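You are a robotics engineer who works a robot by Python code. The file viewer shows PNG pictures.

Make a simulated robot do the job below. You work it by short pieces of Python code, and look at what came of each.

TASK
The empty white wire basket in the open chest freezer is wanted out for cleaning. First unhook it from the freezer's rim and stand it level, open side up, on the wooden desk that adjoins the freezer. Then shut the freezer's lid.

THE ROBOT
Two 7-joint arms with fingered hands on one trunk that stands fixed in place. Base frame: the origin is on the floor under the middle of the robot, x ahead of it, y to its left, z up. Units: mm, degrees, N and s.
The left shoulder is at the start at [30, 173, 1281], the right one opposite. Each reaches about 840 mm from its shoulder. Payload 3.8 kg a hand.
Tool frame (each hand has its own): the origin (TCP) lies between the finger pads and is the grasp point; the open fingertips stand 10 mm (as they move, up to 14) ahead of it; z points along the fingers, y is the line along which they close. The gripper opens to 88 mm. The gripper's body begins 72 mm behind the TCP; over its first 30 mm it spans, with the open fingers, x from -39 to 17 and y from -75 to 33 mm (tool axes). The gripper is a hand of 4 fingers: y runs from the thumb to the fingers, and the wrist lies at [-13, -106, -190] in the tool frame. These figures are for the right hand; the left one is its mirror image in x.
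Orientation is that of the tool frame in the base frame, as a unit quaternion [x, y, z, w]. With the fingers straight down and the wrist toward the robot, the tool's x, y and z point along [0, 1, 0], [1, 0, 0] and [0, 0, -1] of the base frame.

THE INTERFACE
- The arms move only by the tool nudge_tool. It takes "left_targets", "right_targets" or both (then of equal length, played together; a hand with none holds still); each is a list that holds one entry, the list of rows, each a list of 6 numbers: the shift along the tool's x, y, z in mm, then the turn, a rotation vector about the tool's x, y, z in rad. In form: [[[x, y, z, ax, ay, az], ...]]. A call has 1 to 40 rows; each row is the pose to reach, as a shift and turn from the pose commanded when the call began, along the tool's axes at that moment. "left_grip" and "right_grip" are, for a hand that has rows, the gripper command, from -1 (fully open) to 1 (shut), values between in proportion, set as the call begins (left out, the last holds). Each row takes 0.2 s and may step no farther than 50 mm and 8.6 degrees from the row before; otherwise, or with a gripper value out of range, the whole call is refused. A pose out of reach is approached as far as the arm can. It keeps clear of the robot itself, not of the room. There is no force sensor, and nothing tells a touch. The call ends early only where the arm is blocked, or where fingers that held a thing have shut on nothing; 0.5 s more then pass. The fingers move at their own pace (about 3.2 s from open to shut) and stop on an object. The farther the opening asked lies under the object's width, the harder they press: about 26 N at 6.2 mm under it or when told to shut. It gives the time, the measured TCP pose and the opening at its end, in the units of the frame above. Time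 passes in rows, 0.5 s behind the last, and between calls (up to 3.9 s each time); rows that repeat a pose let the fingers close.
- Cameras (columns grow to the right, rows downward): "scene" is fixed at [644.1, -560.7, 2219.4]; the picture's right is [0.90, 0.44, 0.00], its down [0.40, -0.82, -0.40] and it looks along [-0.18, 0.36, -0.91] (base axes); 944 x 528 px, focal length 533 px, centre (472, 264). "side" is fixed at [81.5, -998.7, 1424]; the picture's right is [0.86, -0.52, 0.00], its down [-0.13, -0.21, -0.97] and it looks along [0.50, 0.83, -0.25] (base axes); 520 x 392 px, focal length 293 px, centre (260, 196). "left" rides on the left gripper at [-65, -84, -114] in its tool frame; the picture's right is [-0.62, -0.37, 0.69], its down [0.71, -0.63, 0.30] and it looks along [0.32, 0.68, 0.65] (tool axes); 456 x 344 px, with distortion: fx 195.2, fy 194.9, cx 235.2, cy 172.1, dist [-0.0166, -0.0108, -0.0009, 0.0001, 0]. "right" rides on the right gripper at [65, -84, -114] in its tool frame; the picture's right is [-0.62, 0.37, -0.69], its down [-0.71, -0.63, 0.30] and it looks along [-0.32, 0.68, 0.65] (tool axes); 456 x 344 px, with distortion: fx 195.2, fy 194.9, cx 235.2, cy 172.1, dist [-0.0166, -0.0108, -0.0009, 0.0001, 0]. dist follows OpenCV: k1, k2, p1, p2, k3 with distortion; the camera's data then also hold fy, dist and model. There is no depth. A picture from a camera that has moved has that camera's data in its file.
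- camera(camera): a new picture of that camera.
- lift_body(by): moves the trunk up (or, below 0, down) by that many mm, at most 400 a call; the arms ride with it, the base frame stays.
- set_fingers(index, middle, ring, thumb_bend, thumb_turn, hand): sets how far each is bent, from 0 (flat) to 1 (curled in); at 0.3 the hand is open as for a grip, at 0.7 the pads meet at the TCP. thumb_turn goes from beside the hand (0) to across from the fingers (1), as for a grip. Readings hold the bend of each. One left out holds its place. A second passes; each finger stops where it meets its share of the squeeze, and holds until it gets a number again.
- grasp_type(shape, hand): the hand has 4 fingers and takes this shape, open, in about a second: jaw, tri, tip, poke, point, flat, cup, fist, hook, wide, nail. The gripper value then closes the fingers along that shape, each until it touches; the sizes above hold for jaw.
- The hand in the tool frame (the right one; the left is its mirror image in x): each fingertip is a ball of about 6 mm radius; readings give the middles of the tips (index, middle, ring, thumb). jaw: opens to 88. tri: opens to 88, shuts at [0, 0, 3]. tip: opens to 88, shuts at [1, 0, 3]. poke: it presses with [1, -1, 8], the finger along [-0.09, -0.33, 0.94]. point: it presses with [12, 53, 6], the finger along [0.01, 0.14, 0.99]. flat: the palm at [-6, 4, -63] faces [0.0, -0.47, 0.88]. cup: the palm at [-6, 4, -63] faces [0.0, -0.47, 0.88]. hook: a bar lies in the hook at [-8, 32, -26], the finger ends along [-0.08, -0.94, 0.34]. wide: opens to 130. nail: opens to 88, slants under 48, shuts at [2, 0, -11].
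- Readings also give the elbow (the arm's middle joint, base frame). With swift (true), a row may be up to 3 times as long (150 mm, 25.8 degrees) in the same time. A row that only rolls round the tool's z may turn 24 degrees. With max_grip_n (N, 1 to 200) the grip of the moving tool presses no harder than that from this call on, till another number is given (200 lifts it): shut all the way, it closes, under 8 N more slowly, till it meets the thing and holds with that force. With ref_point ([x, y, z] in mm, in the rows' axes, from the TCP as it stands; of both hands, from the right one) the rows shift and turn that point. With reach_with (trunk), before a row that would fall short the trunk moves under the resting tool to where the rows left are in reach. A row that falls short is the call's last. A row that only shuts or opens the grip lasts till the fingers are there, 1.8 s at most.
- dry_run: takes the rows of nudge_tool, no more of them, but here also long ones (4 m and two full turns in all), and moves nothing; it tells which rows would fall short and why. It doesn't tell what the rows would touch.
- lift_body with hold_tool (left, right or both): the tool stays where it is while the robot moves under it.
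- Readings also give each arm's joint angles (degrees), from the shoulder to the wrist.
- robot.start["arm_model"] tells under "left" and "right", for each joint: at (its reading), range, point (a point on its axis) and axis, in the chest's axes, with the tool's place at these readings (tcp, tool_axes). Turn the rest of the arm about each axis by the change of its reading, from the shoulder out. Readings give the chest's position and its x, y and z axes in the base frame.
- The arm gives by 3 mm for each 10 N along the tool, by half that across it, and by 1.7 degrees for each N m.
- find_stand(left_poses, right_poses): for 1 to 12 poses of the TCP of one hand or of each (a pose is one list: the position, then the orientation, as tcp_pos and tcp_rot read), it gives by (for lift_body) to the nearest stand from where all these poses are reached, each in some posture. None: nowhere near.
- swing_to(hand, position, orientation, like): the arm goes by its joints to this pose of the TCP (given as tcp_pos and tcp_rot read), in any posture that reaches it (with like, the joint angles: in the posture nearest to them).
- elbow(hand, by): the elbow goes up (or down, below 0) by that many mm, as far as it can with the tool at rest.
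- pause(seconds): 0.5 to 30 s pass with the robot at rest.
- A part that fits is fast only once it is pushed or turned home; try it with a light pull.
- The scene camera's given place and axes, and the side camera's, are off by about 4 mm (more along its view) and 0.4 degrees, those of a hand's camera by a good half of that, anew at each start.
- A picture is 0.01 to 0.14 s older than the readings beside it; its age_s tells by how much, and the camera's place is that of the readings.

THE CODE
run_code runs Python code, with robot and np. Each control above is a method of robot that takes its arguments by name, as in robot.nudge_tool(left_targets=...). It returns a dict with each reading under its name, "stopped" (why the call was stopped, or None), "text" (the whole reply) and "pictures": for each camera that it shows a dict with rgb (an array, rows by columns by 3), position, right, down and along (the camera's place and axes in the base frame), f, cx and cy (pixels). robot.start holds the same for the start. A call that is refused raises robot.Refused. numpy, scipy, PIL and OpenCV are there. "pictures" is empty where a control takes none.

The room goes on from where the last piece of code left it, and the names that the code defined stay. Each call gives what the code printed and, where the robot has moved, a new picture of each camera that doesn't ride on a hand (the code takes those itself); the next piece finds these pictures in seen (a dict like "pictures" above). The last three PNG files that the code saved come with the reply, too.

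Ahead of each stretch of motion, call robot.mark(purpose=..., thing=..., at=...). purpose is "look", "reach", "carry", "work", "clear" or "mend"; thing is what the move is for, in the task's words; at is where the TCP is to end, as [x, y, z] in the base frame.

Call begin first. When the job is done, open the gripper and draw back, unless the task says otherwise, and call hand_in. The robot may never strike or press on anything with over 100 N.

Request:
begin()

```text
The code runs in /workdir/runs/start0.
clock: 0.0
left_tcp_pos: [429.4, -1.6, 1516.9]
left_tcp_rot: [0.706, 0.708, 0.0, 0.001]
left_finger_gap: 87.4
left_shape: jaw
left_bend: [0.3, 0.3, 0.3, 0.3, 0.97]
left_fingertips: [[-5.4, 49.4, 2.4], [8.4, 50.5, 2.3], [23.2, 50.6, 0.1], [0.1, -49.5, 0.8]]
left_joint angles: [-40.9, 15.8, 6.2, 72.7, -41.3, 79.0, 43.5]
left_elbow: [119.6, 198.6, 1592.1]
right_tcp_pos: [432.4, -384.6, 1581.4]
right_tcp_rot: [0.707, 0.707, 0.0, 0.001]
right_finger_gap: 87.7
right_shape: jaw
right_bend: [0.3, 0.3, 0.3, 0.3, 0.97]
right_fingertips: [[5.0, 48.5, 2.2], [-9.1, 49.9, 3.2], [-22.7, 49.8, 0.2], [-0.1, -49.6, 0.9]]
right_joint angles: [12.2, 14.0, 7.8, 31.3, -14.5, 94.7, -18.5]
right_elbow: [141.2, -296.4, 1559.5]
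trunk travel left (down, up): [-288.0, 302.0]
chest position: [0.3, -0.2, 1280.5]
chest axes: [[1.0, 0.0, -0.0002], [0.0, 1.0, 0.0001], [0.0002, -0.0001, 1.0]]
at 0 s; pictures: scene, side
```

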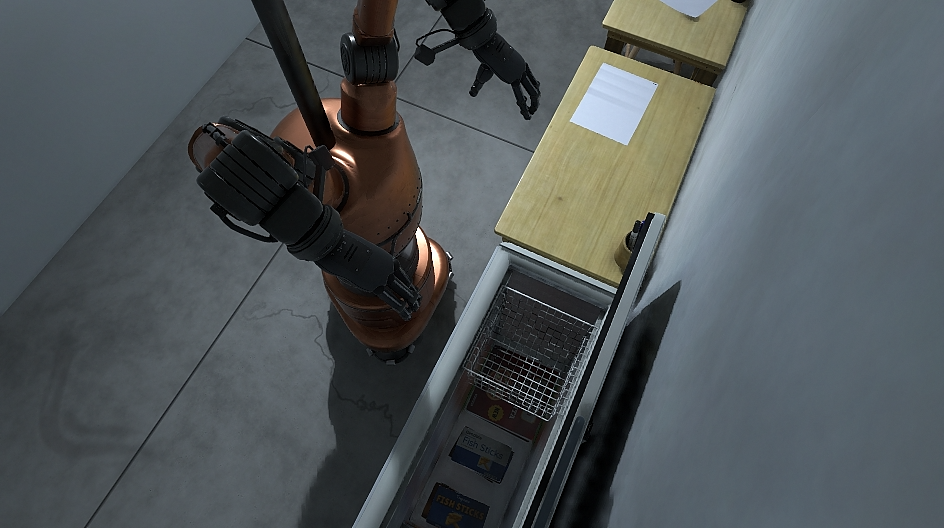

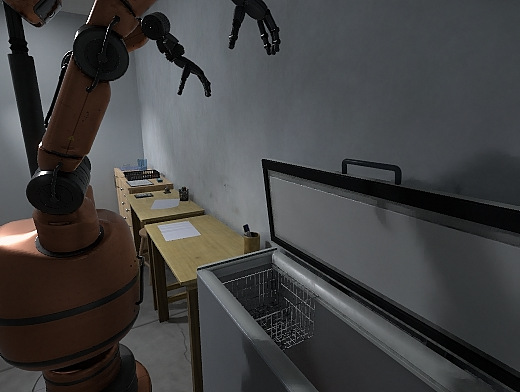

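```python
from PIL import Image
import json
print(robot.start.keys())
print(robot.start['arm_model'])
P={}
for c in ['scene','side','left','right']:
    r=robot.camera(camera=c)
    P[c]=r['pictures'][c]
    print(c,{k:v for k,v in P[c].items() if k!='rgb'})
    Image.fromarray(P[c]['rgb']).save(f'{c}0.png')
def crop(p,box,s,name,gamma=1.0):
    im=p['rgb'] if isinstance(p,dict) else p
    im=(255*(im/255.)**gamma).astype(np.uint8)
    I=Image.fromarray(im).crop(box); I=I.resize((I.width*s,I.height*s),Image.BICUBIC); I.save(name)
crop(P['scene'],(420,220,680,460),5,'a.png',0.7)
crop(P['left'],(0,0,456,344),2,'b.png',0.7)
crop(P['right'],(0,0,456,344),2,'c.png',0.7)
```

```text
dict_keys(['stopped', 'text', 'clock', 'left_tcp_pos', 'left_tcp_rot', 'left_finger_gap', 'left_shape', 'left_bend', 'left_fingertips', 'left_joint angles', 'left_elbow', 'right_tcp_pos', 'right_tcp_rot', 'right_finger_gap', 'right_shape', 'right_bend', 'right_fingertips', 'right_joint angles', 'right_elbow', 'trunk travel left (down, up)', 'chest position', 'chest axes', 'pictures', 'arm_model'])
{'left': {'at': [-40.92, 15.82, 6.22, 72.69, -41.35, 78.99, 43.51], 'range': [[-129.0, 129.0], [-84.0, 118.0], [-147.0, 147.0], [2.0, 147.0], [-164.0, 164.0], [-115.0, 115.0], [-172.0, 172.0]], 'point': [[29.8, 119.3, -148.3], [29.7, 173.6, 0.3], [49.6, 189.2, 93.6], [119.2, 198.9, 311.0], [184.4, 148.1, 370.1], [322.7, 11.4, 426.0], [364.9, 11.4, 370.1]], 'axis': [[-0.0002, 0.343, 0.9394], [0.655, 0.7098, -0.259], [-0.2059, -0.1622, -0.9651], [0.7299, 0.6314, -0.2618], [-0.6835, 0.6757, -0.2762], [0.5496, 0.7254, 0.4144], [-0.6021, 0.0001, 0.7985]], 'slides': [False, False, False, False, False, False, False], 'tcp': [428.7, -1.2, 236.2], 'tool_axes': [[-0.0001, 1.0, -0.0001], [1.0, 0.0001, 0.0003], [0.0003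, -0.0001, -1.0]]}, 'right': {'at': [12.18, 14.04, 7.81, 31.33, -14.5, 94.65, -18.51], 'range': [[-129.0, 129.0], [-84.0, 118.0], [-147.0, 147.0], [2.0, 147.0], [-164.0, 164.0], [-115.0, 115.0], [-172.0, 172.0]], 'point': [[29.8, -119.1, -148.3], [29.7, -173.3, 0.3], [52.6, -210.1, 86.7], [140.5, -295.5, 279.6], [182.7, -333.1, 364.0], [325.6, -397.2, 492.3], [367.7, -397.2, 436.4]], 'axis': [[0.0002, 0.3428, -0.9394], [0.2109, 0.9183, 0.3352], [0.237, -0.3807, 0.8939], [0.08, 0.9246, 0.3725], [0.7059, -0.3164, 0.6337], [0.2536, 0.9483, 0.191], [0.602, -0.0002, -0.7985]], 'slides': [False, False, False, False, False, False, False], 'tcp': [431.5, -384.6, 302.5], 'tool_axes': [[0.0001, 1.0, -0.0001], [1.0, -0.0001, 0.0002], [0.0002, -0.0001, -1.0]]}}
scene {'position': array([ 644.1, -560.7, 2219.4]), 'right': array([0.8996, 0.4368, 0.    ]), 'down': array([ 0.3995, -0.8228, -0.4042]), 'along': array([-0.1765,  0.3636, -0.9147]), 'f': 533.1, 'cx': 472.0, 'cy': 264.0, 'age_s': 0.122}
side {'position': array([  81.5, -998.7, 1424. ]), 'right': array([ 0.8567, -0.5158,  0.    ]), 'down': array([-0.1273, -0.2115, -0.9691]), 'along': array([ 0.4998,  0.8302, -0.2468]), 'f': 293.4, 'cx': 260.0, 'cy': 196.0, 'age_s': 0.137}
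left {'position': array([ 345.7,  -66.2, 1629.8]), 'right': array([-0.369 , -0.6206, -0.6919]), 'down': array([-0.631 ,  0.7139, -0.3037]), 'along': array([ 0.6824,  0.3246, -0.6549]), 'f': 195.2, 'cx': 235.2, 'cy': 172.1, 'fy': 194.9, 'dist': array([-0.0166, -0.0108, -0.0009,  0.0001,  0.    ]), 'model': 'radial', 'age_s': 0.139}
right {'position': array([ 347.7, -321.1, 1697.5]), 'right': array([ 0.3689, -0.6202,  0.6923]), 'down': array([-0.6297, -0.7147, -0.3047]), 'along': array([ 0.6837, -0.3235, -0.6541]), 'f': 195.2, 'cx': 235.2, 'cy': 172.1, 'fy': 194.9, 'dist': array([-0.0166, -0.0108, -0.0009,  0.0001,  0.    ]), 'model': 'radial', 'age_s': 0.129}
at 0 s; pictures: a.png, b.png, c.png
```

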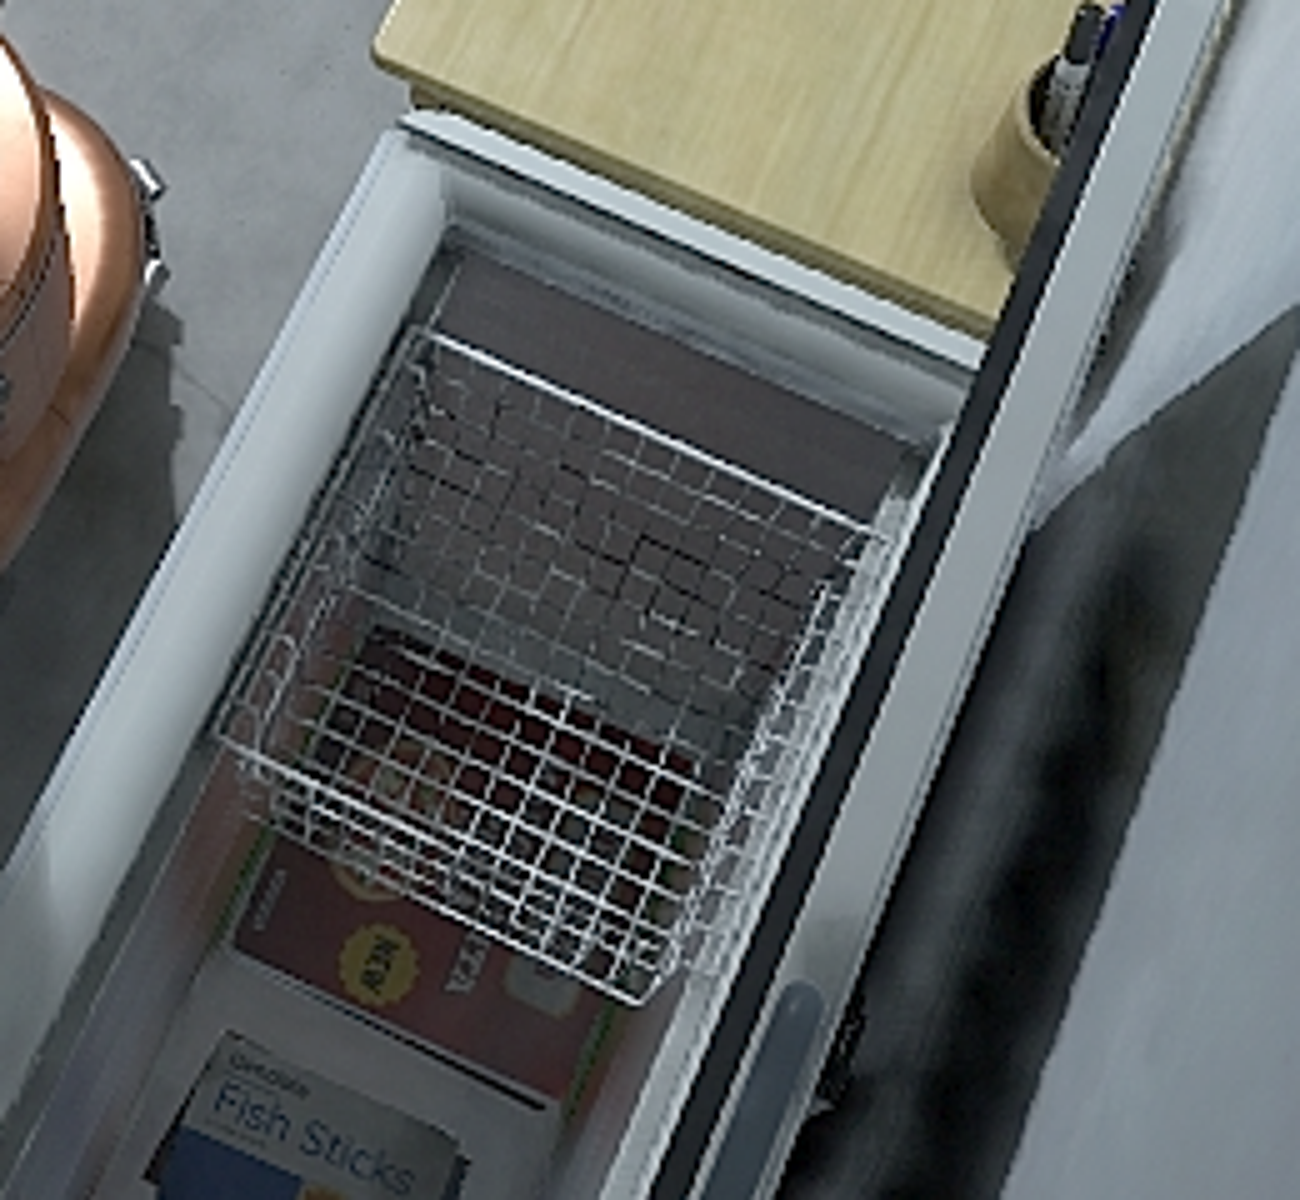

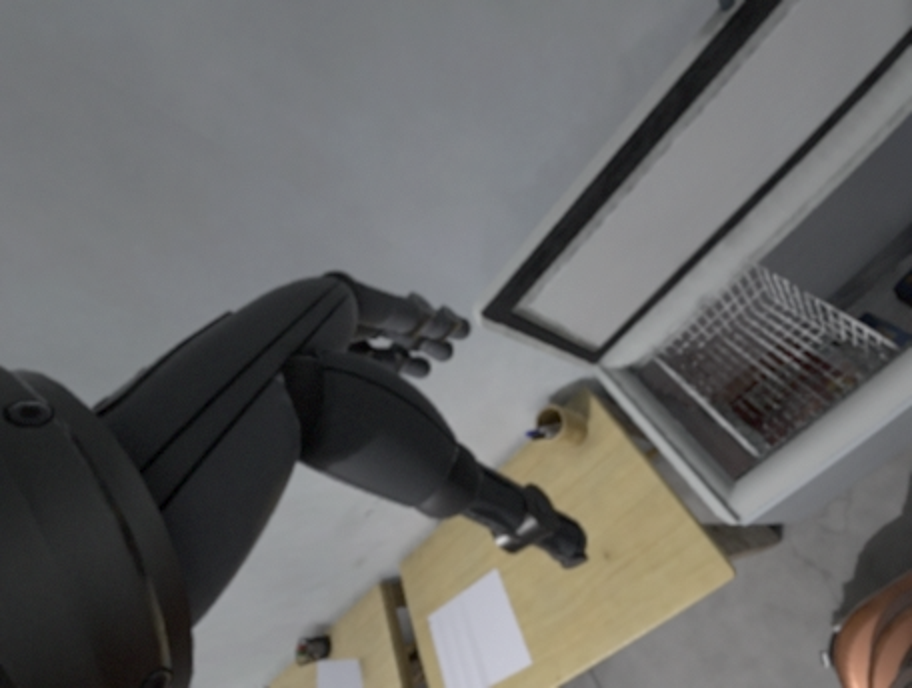

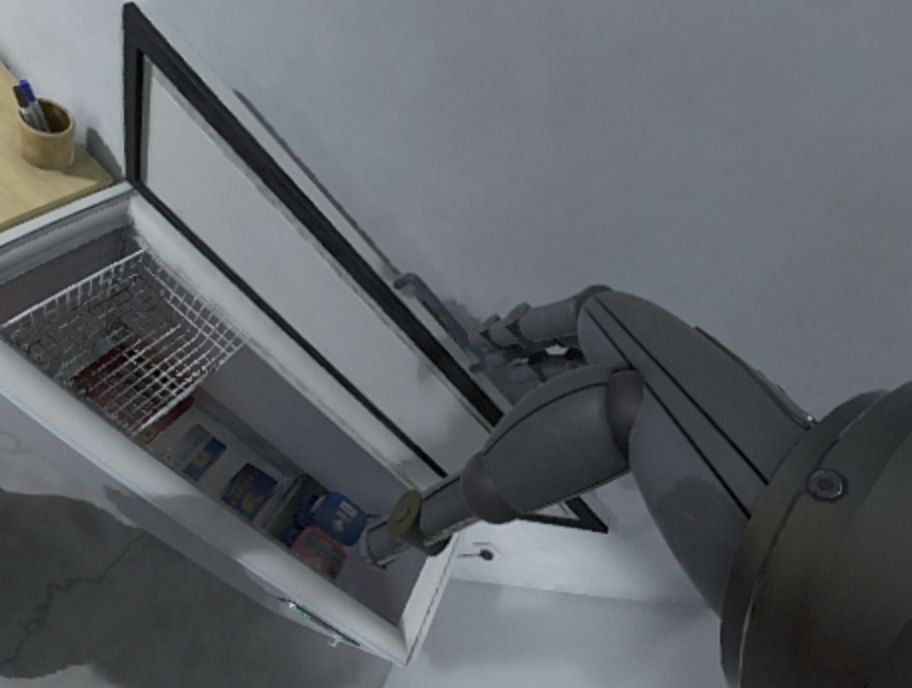

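```python
import cv2
def avg(c,n=8):
    ps=[robot.camera(camera=c)['pictures'][c] for _ in range(n)]
    p=dict(ps[-1]); p['rgb']=np.mean([q['rgb'].astype(float) for q in ps],0); return p
P={c:avg(c) for c in ['scene','side','left','right']}
from PIL import ImageDraw
def crop(p,box,s,name,gamma=1.0,pts=None,grid=20,gain=1):
    im=p['rgb'] if isinstance(p,dict) else p
    im=(255*np.clip(im*gain/255.,0,1)**gamma).astype(np.uint8)
    I=Image.fromarray(im).crop(box); I=I.resize((I.width*s,I.height*s),Image.BICUBIC)
    d=ImageDraw.Draw(I)
    if grid:
        for x in range((box[0]//grid+1)*grid,box[2],grid):
            X=(x-box[0]+.5)*s; d.line([(X,0),(X,8)],fill='yellow'); d.text((X+2,8),str(x),fill='yellow')
        for y in range((box[1]//grid+1)*grid,box[3],grid):
            Y=(y-box[1]+.5)*s; d.line([(0,Y),(8,Y)],fill='yellow'); d.text((10,Y-5),str(y),fill='yellow')
    if pts is not None:
        for L in pts:
            uv=[((u-box[0]+.5)*s,(v-box[1]+.5)*s) for u,v in proj(p,np.atleast_2d(L))]
            if len(uv)>1: d.line(uv,fill='red')
            else: d.ellipse([uv[0][0]-3,uv[0][1]-3,uv[0][0]+3,uv[0][1]+3],outline='red')
    I.save(name)
def KD(p):
    K=np.array([[p['f'],0,p['cx']],[0,p.get('fy',p['f']),p['cy']],[0,0,1.]]); D=np.array(p.get('dist',np.zeros(5)),float); return K,D
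def Rm(p): return np.array([p['right'],p['down'],p['along']],float)
def proj(p,X):
    X=np.atleast_2d(np.array(X,float)); K,D=KD(p)
    Xc=(X-p['position'])@Rm(p).T
    return cv2.projectPoints(Xc,np.zeros(3),np.zeros(3),K,D)[0][:,0]
def ray(p,uv):
    K,D=KD(p); n=cv2.undistortPoints(np.array([[uv]],float),K,D)[0,0]
    d=Rm(p).T@np.array([n[0],n[1],1]); return np.array(p['position'],float),d/np.linalg.norm(d)
def tri(*obs):
    A=np.zeros((3,3));b=np.zeros(3);rs=[ray(p,uv) for p,uv in obs]
    for o,d in rs:
        M=np.eye(3)-np.outer(d,d);A+=M;b+=M@o
    X=np.linalg.solve(A,b)
    return X.round(1),[round(float(np.linalg.norm(np.cross(X-o,d))),1) for o,d in rs]
def onp(p,uv,val,ax=2):
    o,d=ray(p,uv); return (o+d*(val-o[ax])/d[ax]).round(1)
crop(P['side'],(180,220,340,370),8,'a.png',0.6)
crop(P['left'],(280,100,456,280),7,'b.png',0.7)
crop(P['right'],(0,70,160,240),7,'c.png',0.7)
```

```text
at 0 s; pictures: a.png, b.png, c.png
```

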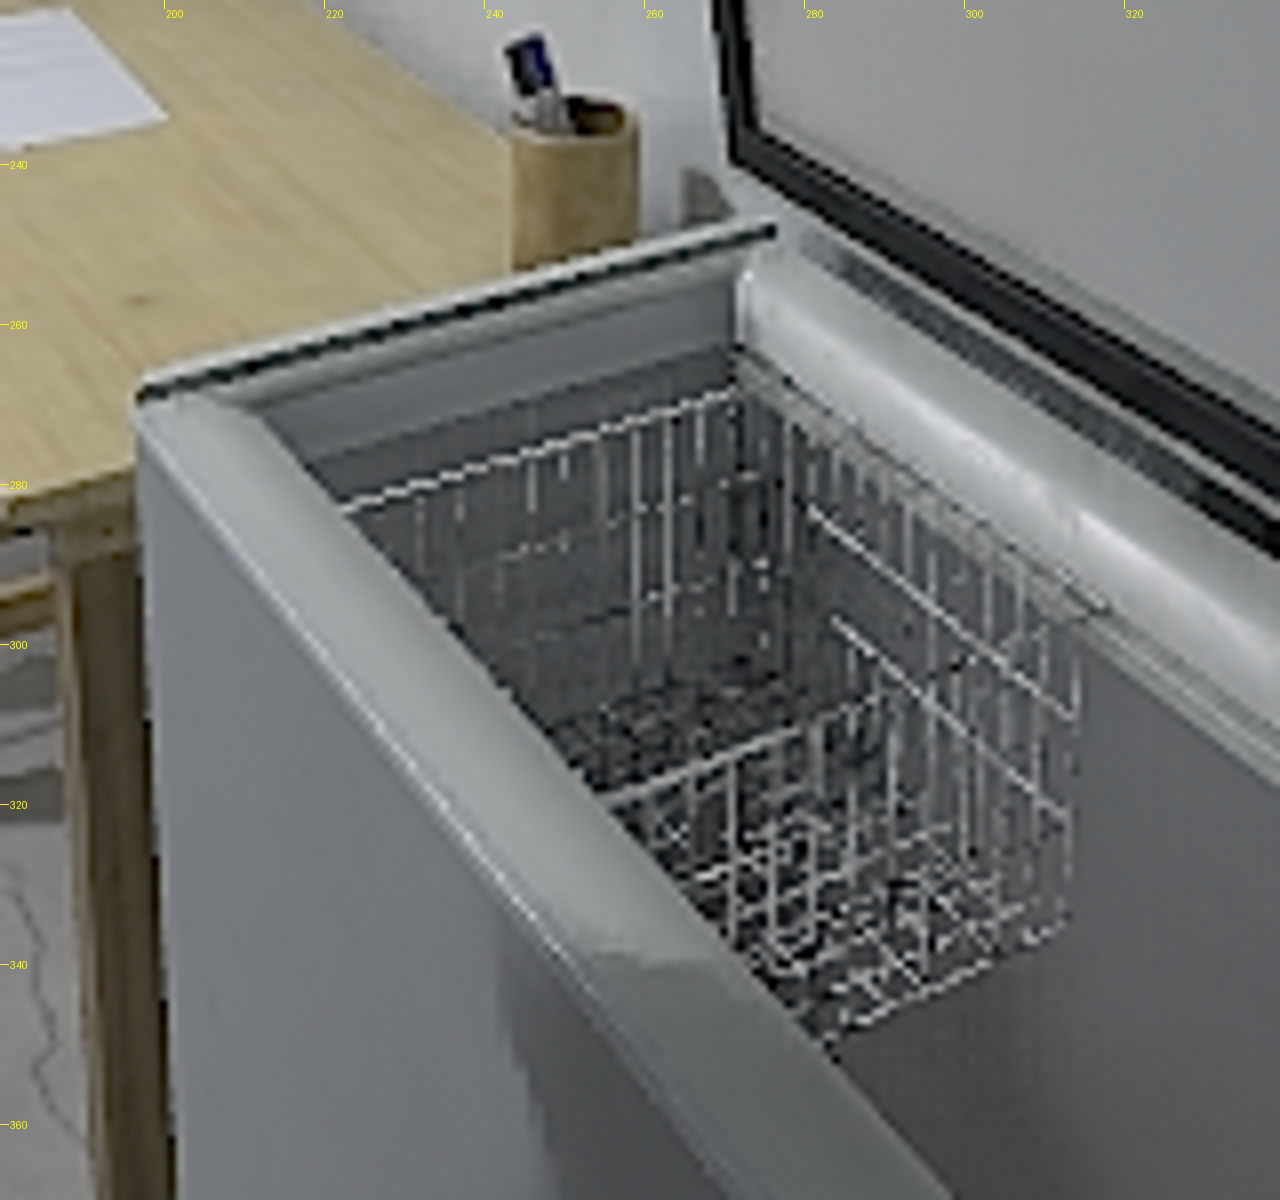

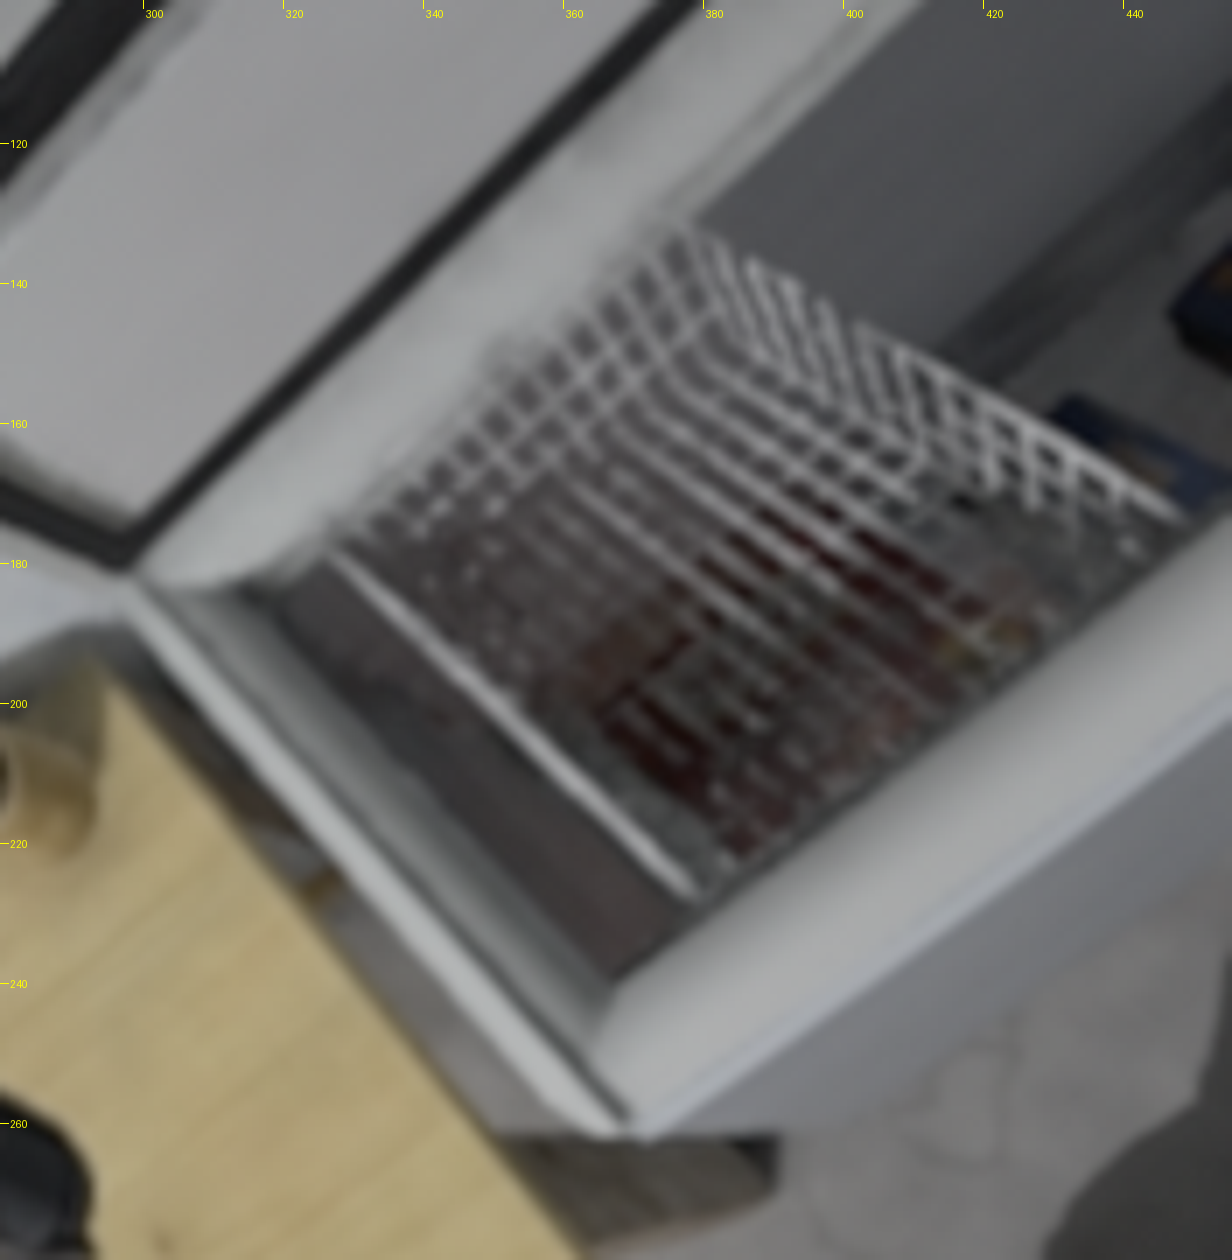

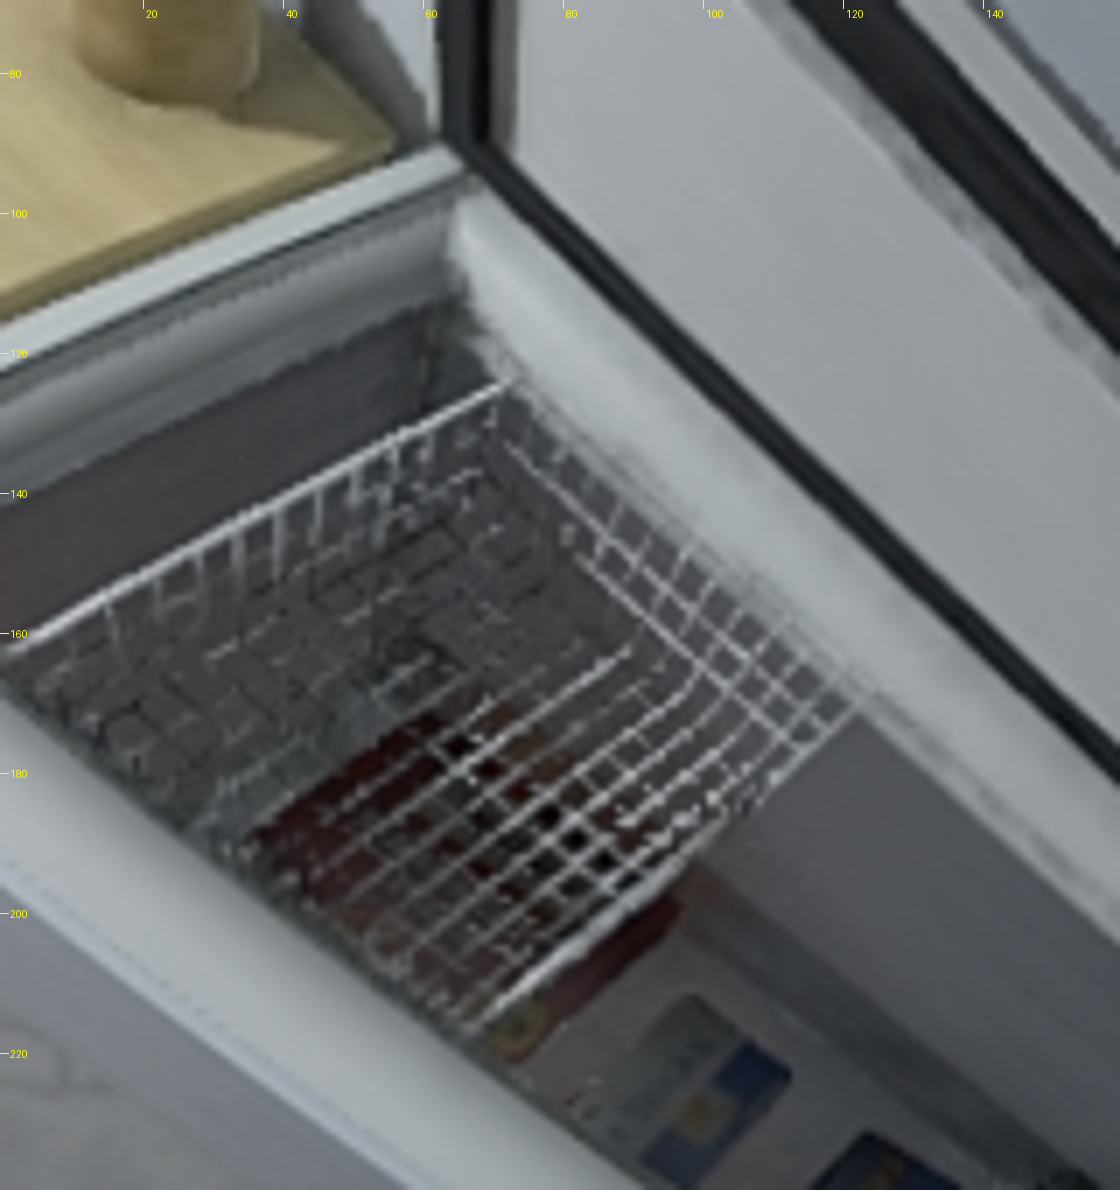

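```python
S,D_,L,Rr=P['scene'],P['side'],P['left'],P['right']
def u(box,s,x,y): return (box[0]+x/s-.5, box[1]+y/s-.5)
sc=lambda x,y:(S,u((420,220),5,x,y))
sd=lambda x,y:(D_,u((180,220),8,x,y))
lf=lambda x,y:(L,u((280,100),7,x,y))
rt=lambda x,y:(Rr,u((0,70),7,x,y))
print('basket far-left',tri(sc(890,538),sd(785,382),lf(322,540),rt(520,377)))
print('basket near-left',tri(sc(420,330),lf(700,900),rt(-10,660)))
print('basket far-right',tri(sc(642,1003),sd(1108,608),lf(670,215),rt(870,695)))
print('basket near-right',tri(sc(220,737),lf(1195,527),rt(465,1035)))
print('freezer near-left corner',tri(sc(400,122),sd(138,398),lf(635,1130)))
print('freezer far-left corner',tri(sd(775,230),lf(140,590),rt(465,170)))
print('desk near right',tri(sc(372,52),(D_,(181,283)),(L,(367,287))))
print('desk near left',tri((S,(590,45.5)),(D_,(144,225))))
print('desk far right',tri(lf(85,650),rt(395,135)))
print('desk far left',tri((S,(714,88)),(L,(200.5,284))))
print('paper',tri((S,(627.5,145)),(L,(249,285)),(D_,(200.5,234.3))))
print('lid top left',tri((S,(649,212)),(D_,(262,159)),(L,(241,157)),(Rr,(62,1))))
crop(S,(540,190,720,528),4,'a.png',0.7)
crop(D_,(250,140,520,300),5,'b.png',0.6)
crop(Rr,(150,100,330,344),5,'c.png',0.7)
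```

```text
basket far-left (array([765.1, -19.5, 793.3]), [5.3, 2.2, 2.7, 4.6])
basket near-left (array([484.6, -25.3, 816.2]), [2.5, 4.1, 4.1])
basket far-right (array([ 753.5, -290. ,  804.1]), [23.0, 2.7, 14.3, 8.8])
basket near-right (array([ 484.4, -280.8,  809.9]), [2.0, 2.8, 3.0])
freezer near-left corner (array([423.4,  73.6, 837.2]), [6.4, 2.6, 4.8])
freezer far-left corner (array([813.2,  75.1, 832.6]), [6.1, 5.5, 1.6])
desk near right (array([374.5, 154.8, 746.7]), [5.0, 2.5, 2.8])
desk near left (array([ 371. , 1000.6,  750.2]), [4.0, 4.0])
desk far right (array([851. , 152. , 740.3]), [5.2, 5.2])
desk far left (array([ 835.7, 1025.9,  726.6]), [4.2, 4.2])
paper (array([636.8, 635. , 751.1]), [4.8, 5.9, 2.1])
lid top left (array([ 736.3,   72.2, 1270.2]), [5.2, 2.6, 4.7, 4.0])
at 0 s; pictures: a.png, b.png, c.png
```

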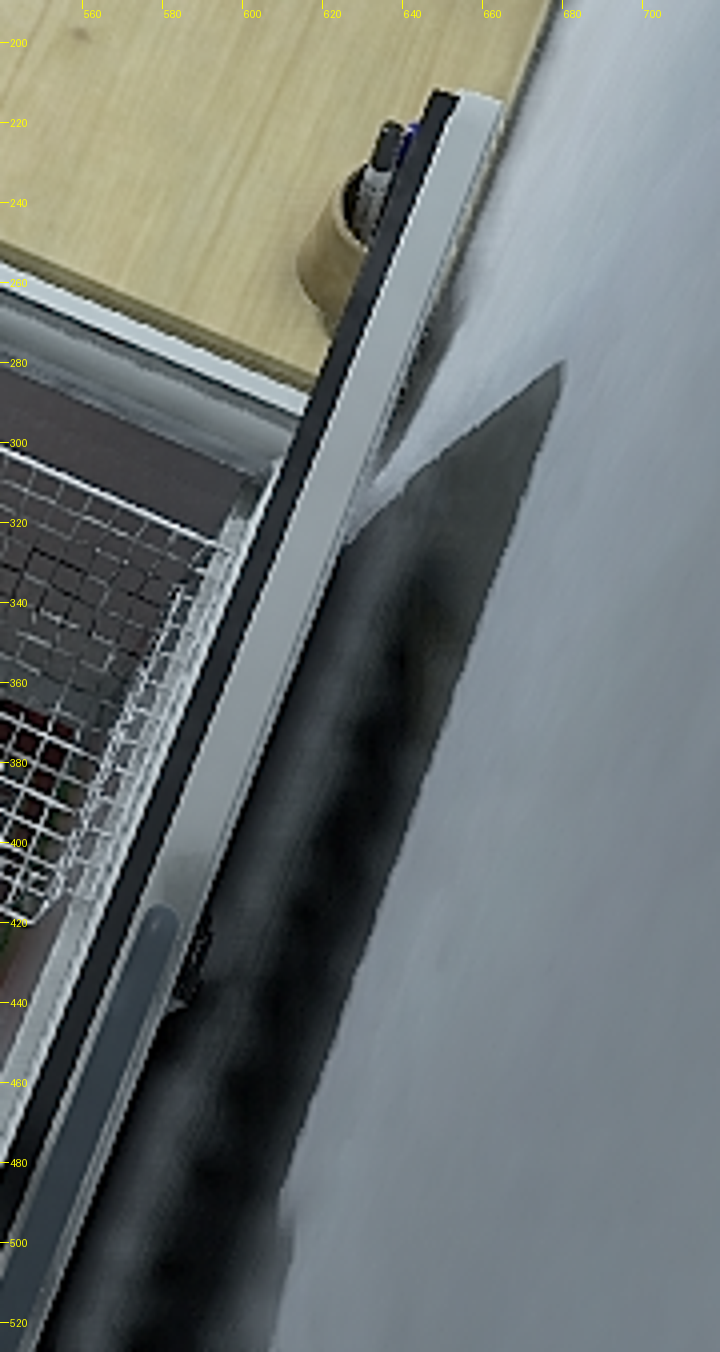

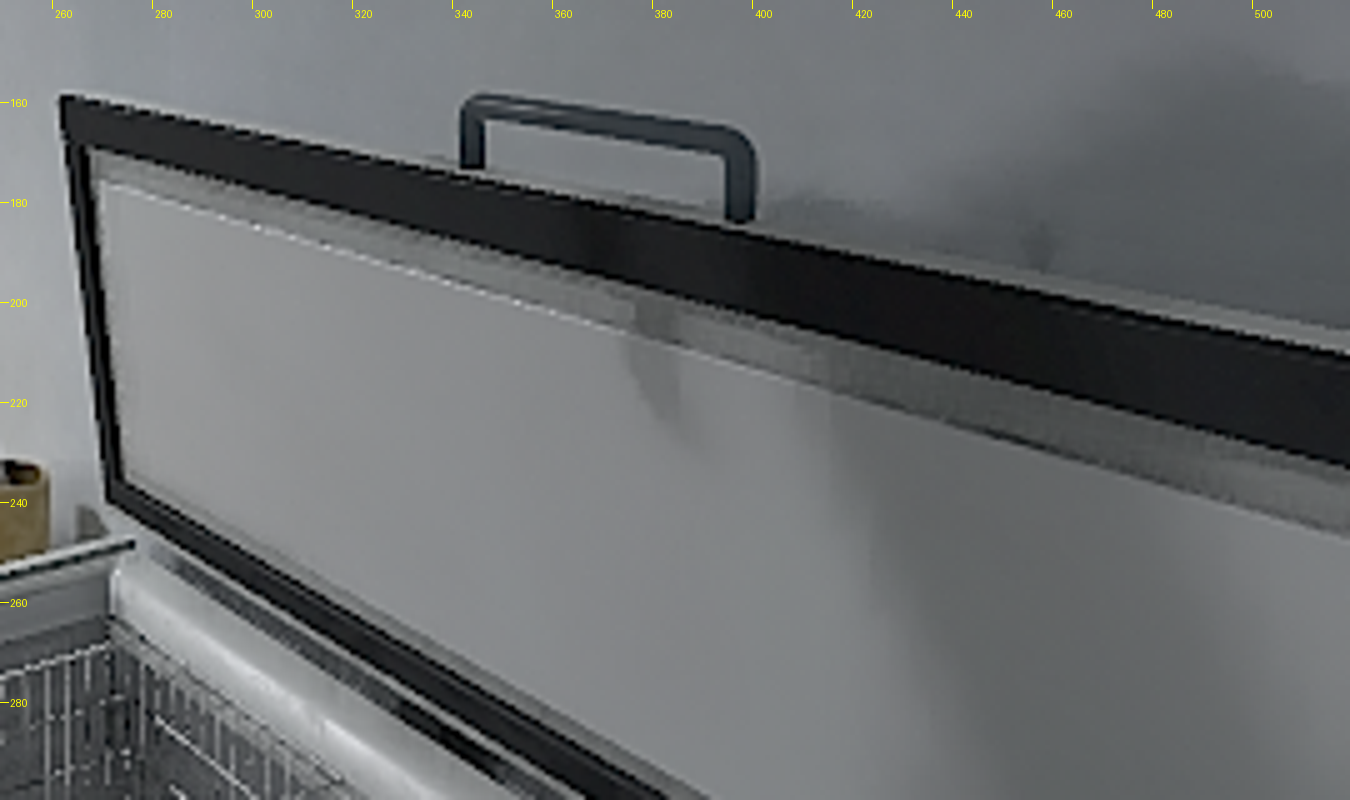

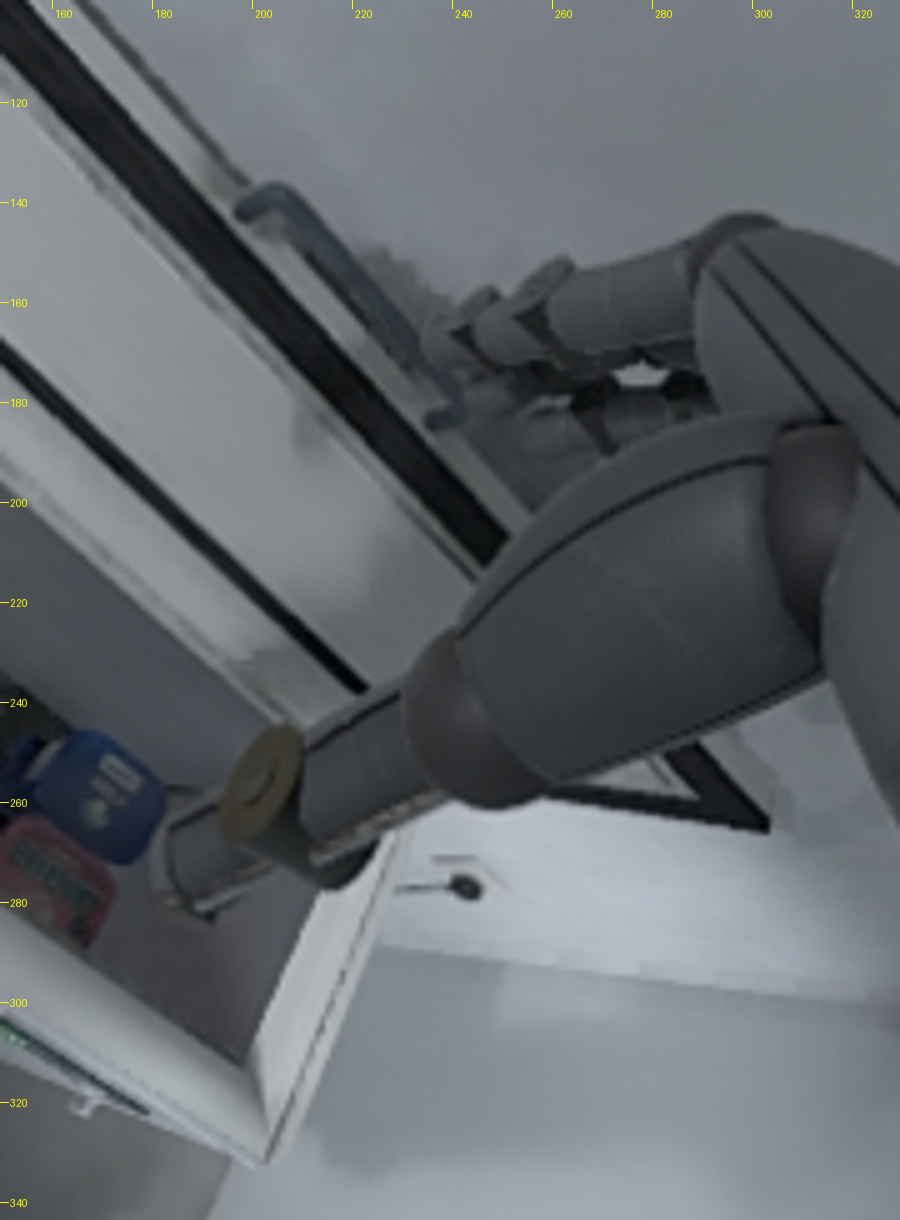

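```python
s2=lambda x,y:(S,u((540,190),4,x,y))
d2=lambda x,y:(D_,u((250,140),5,x,y))
r2=lambda x,y:(Rr,u((150,100),5,x,y))
print('handle left top',tri(s2(162,922),d2(474,105),r2(275,195)))
print('handle left foot',tri(d2(472,168),r2(247,212)))
print('handle right foot',tri(d2(739,218),r2(438,421)))
print('handle right top',tri(d2(740,142),r2(458,400)))
print('lid top left inner',tri(s2(434,90),d2(60,95),(L,(241,157)),(Rr,(62,1))))
print('lid top left outer',onp(S,s2(503,102)[1],1278))
print('lid bottom left inner',tri(d2(105,500),lf(125,572),rt(440,140)))
print('lid top right',onp(Rr,r2(770,832)[1],1270))
print('freezer near right',onp(Rr,r2(265,1165)[1],837))
print('basket bottom far right', onp(D_,sd(1065,928)[1],-282,1),onp(D_,sd(1065,928)[1],745,0))
print('cup', tri(sd(575,115),(Rr,(23,58)),(L,(275,211))))
for q in [(569.5,121.5),(627.5,145),(658,84),(603,63)]: print('paper',onp(S,q,748))
def box(x0,x1,y0,y1,z): return np.array([[x0,y0,z],[x1,y0,z],[x1,y1,z],[x0,y1,z],[x0,y0,z]],float)
B=[box(484,765,-22,-283,805),box(505,745,-22,-283,680)]
crop(S,(450,270,620,440),7,'a.png',0.7)
crop(S,(450,270,620,440),7,'b.png',0.7,pts=B)
crop(D_,(180,220,340,370),8,'c.png',0.6,pts=B)
```

```text
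handle left top (array([ 751.1, -376. , 1309.4]), [1.8, 0.7, 2.1])
handle left foot (array([ 756.3, -375.9, 1272.8]), [2.3, 2.3])
handle right foot (array([ 757.3, -555.1, 1274.3]), [3.0, 3.0])
handle right top (array([ 756.4, -546.8, 1308. ]), [2.7, 2.7])
lid top left inner (array([ 733.9,   70.8, 1272.4]), [4.4, 2.5, 4.6, 4.3])
lid top left outer [ 765.2   80.3 1278. ]
lid bottom left inner (array([783.9,  66.5, 891.7]), [3.8, 4.8, 1.7])
lid top right [  737.1 -1002.6  1270. ]
freezer near right [  424.4 -1005.5   837. ]
basket bottom far right [ 748.5 -282.   628.1] [ 745.  -285.7  632.2]
cup (array([775.6, 236.6, 861.5]), [2.0, 3.8, 2.5])
paper [427.5 649.4 748. ]
paper [638.3 643.4 748. ]
paper [648.8 940.2 748. ]
paper [439.4 947.1 748. ]
at 0 s; pictures: a.png, b.png, c.png
```

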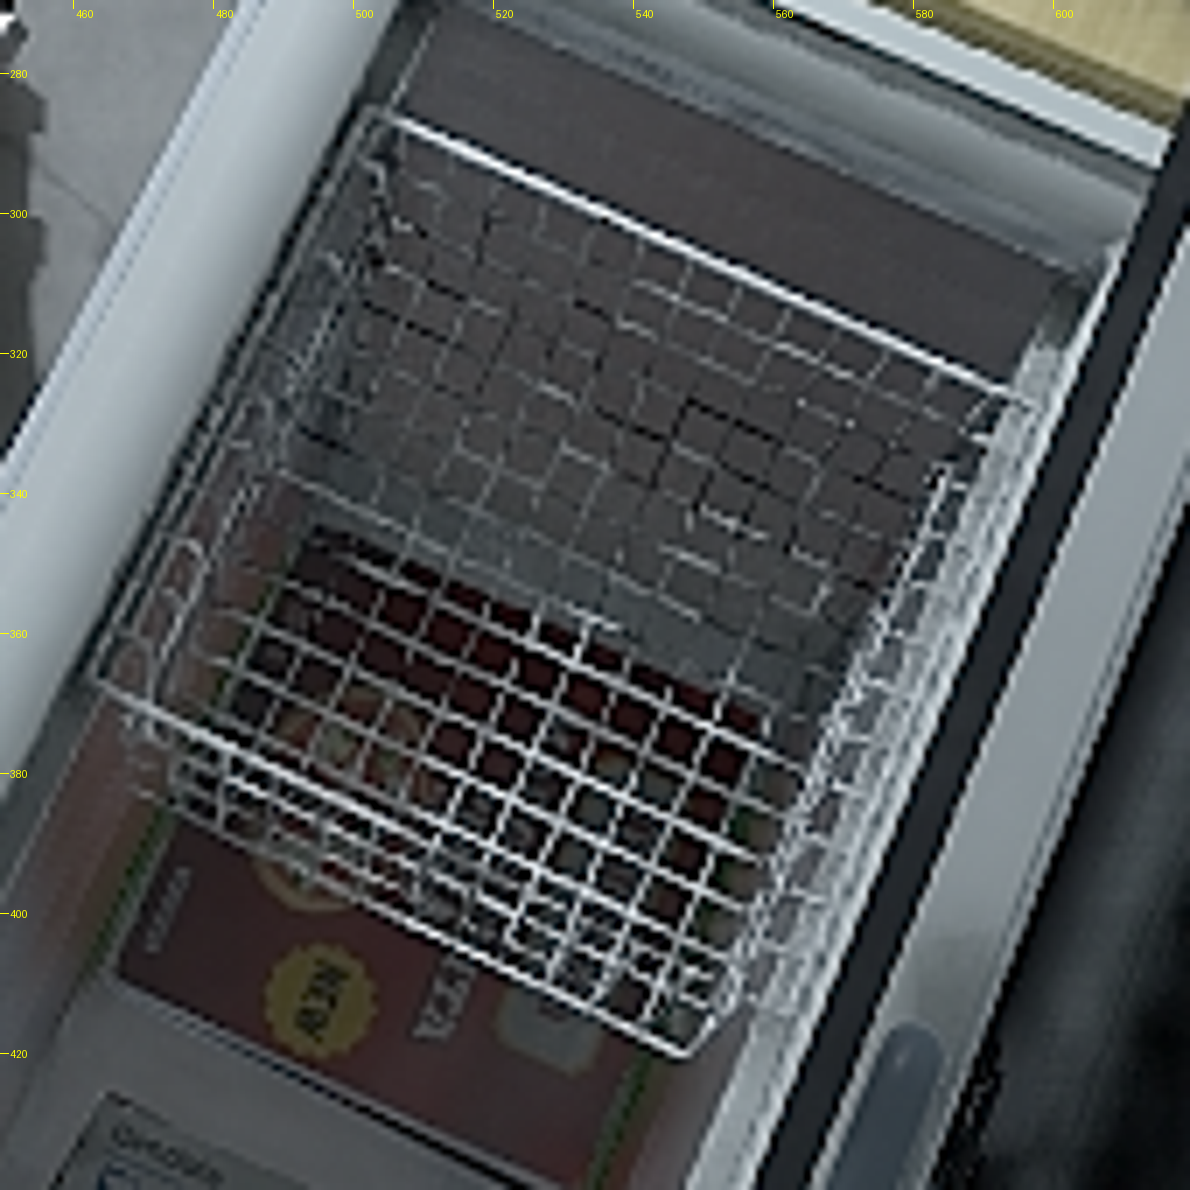

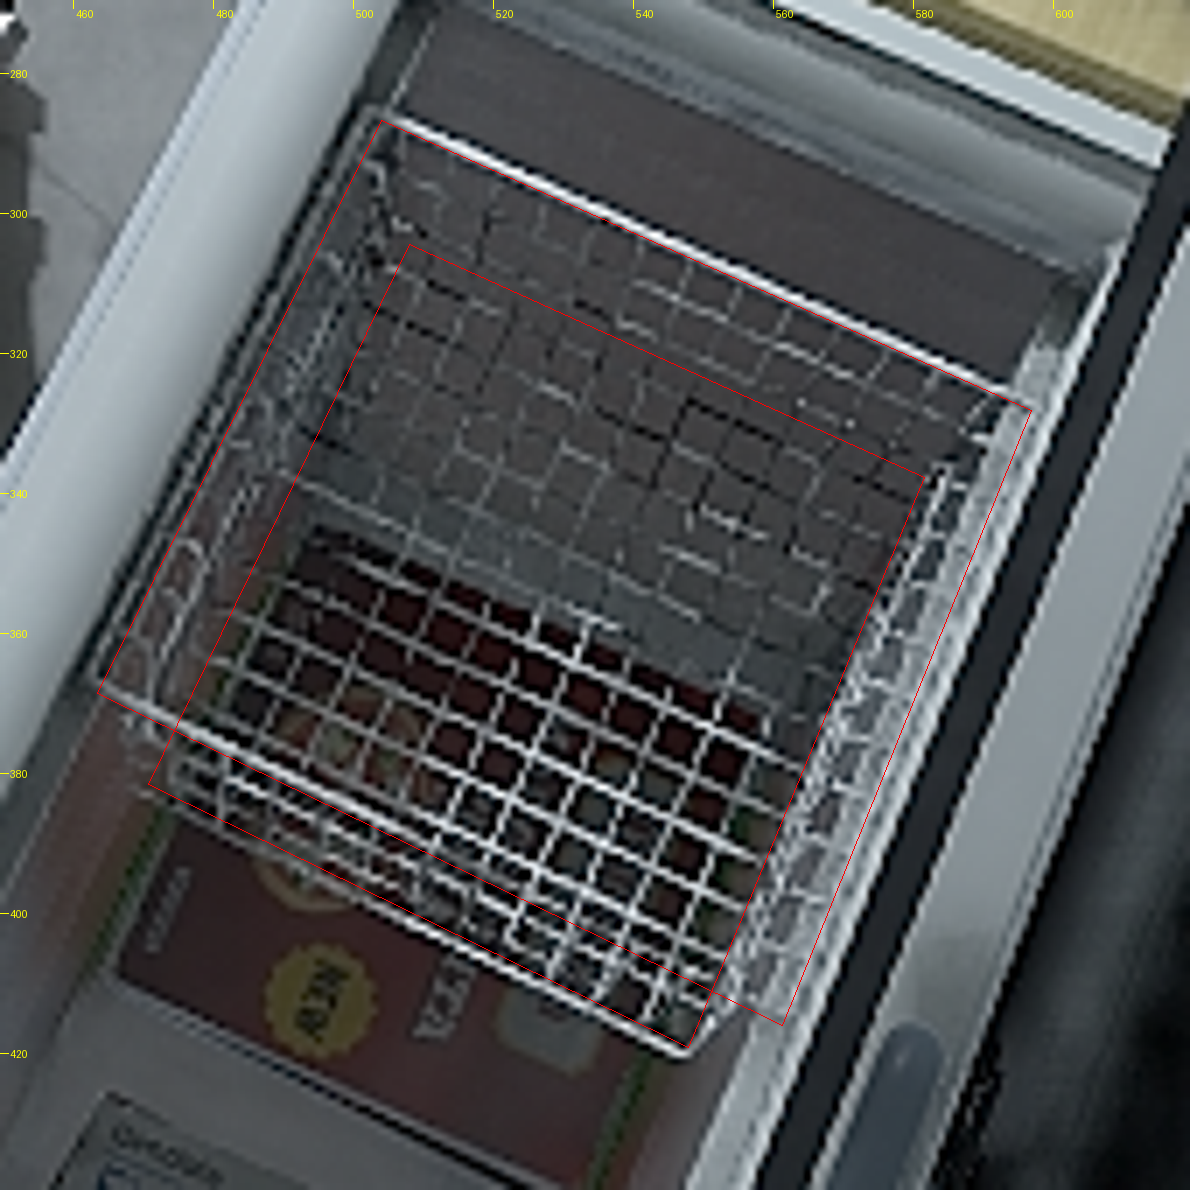

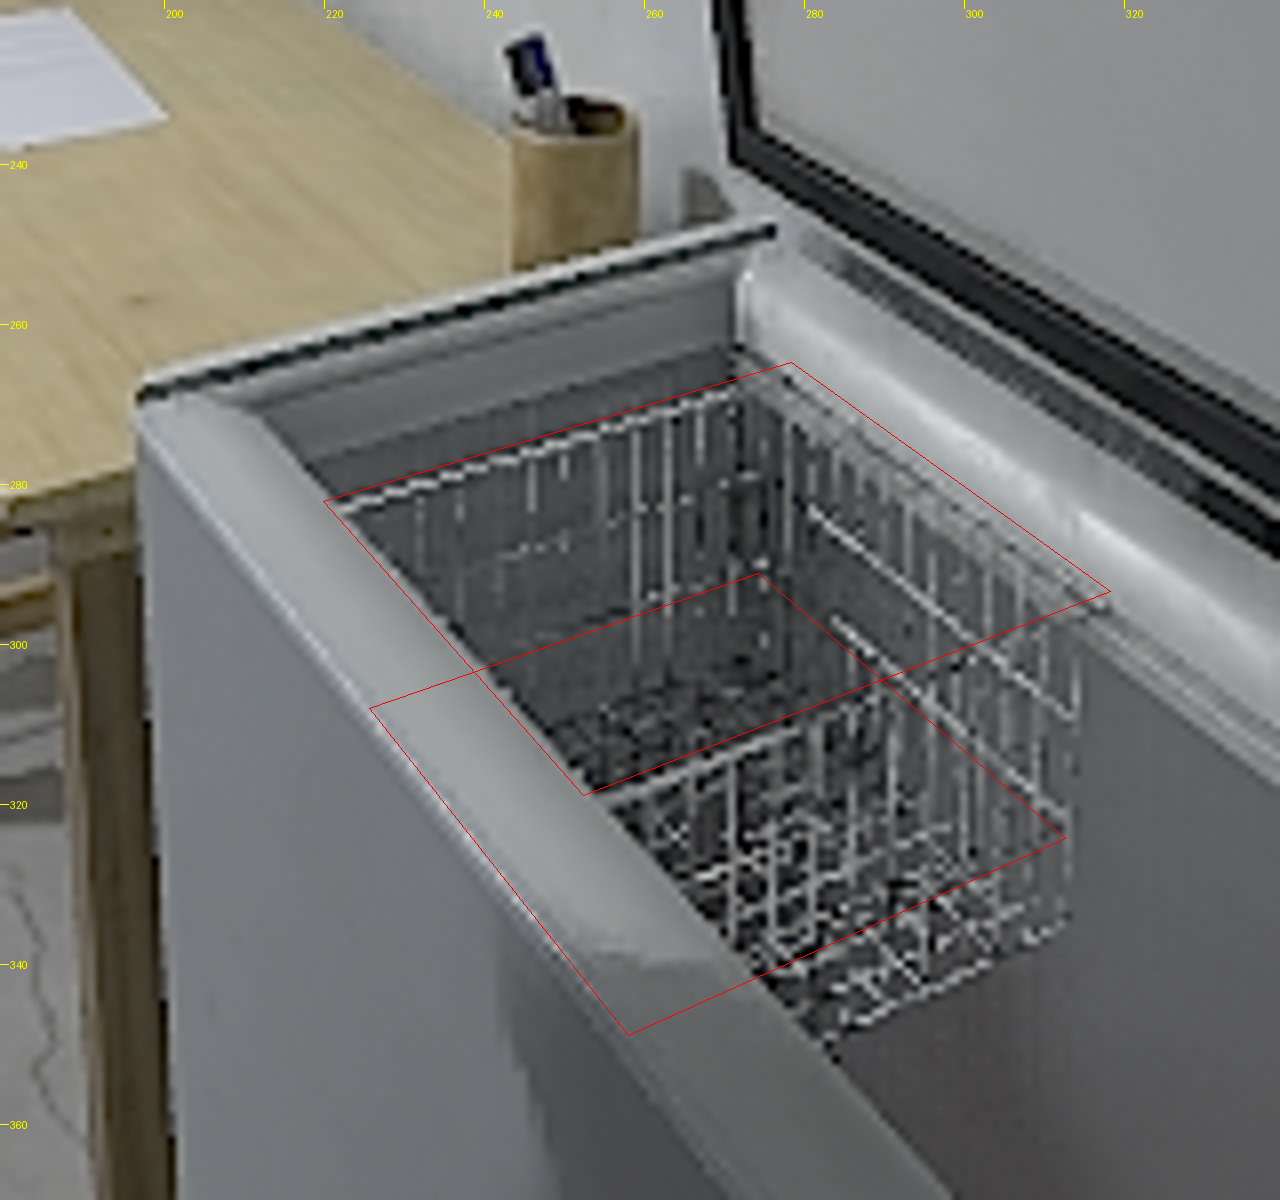

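```python
crop(L,(230,0,456,200),5,'a.png',0.8)
crop(Rr,(40,0,200,130),7,'b.png',0.8)
I1=Image.fromarray((255*(S['rgb']/255)**0.5).astype(np.uint8)).crop((400,0,560,130)).resize((800,650),Image.BICUBIC)
I2=Image.fromarray((255*(D_['rgb']/255)**0.5).astype(np.uint8)).crop((130,0,290,110)).resize((800,550),Image.BICUBIC)
I=Image.new('RGB',(800,1200)); I.paste(I1,(0,0)); I.paste(I2,(0,650)); I.save('c.png')
```

```text
at 0 s; pictures: a.png, b.png, c.png
```

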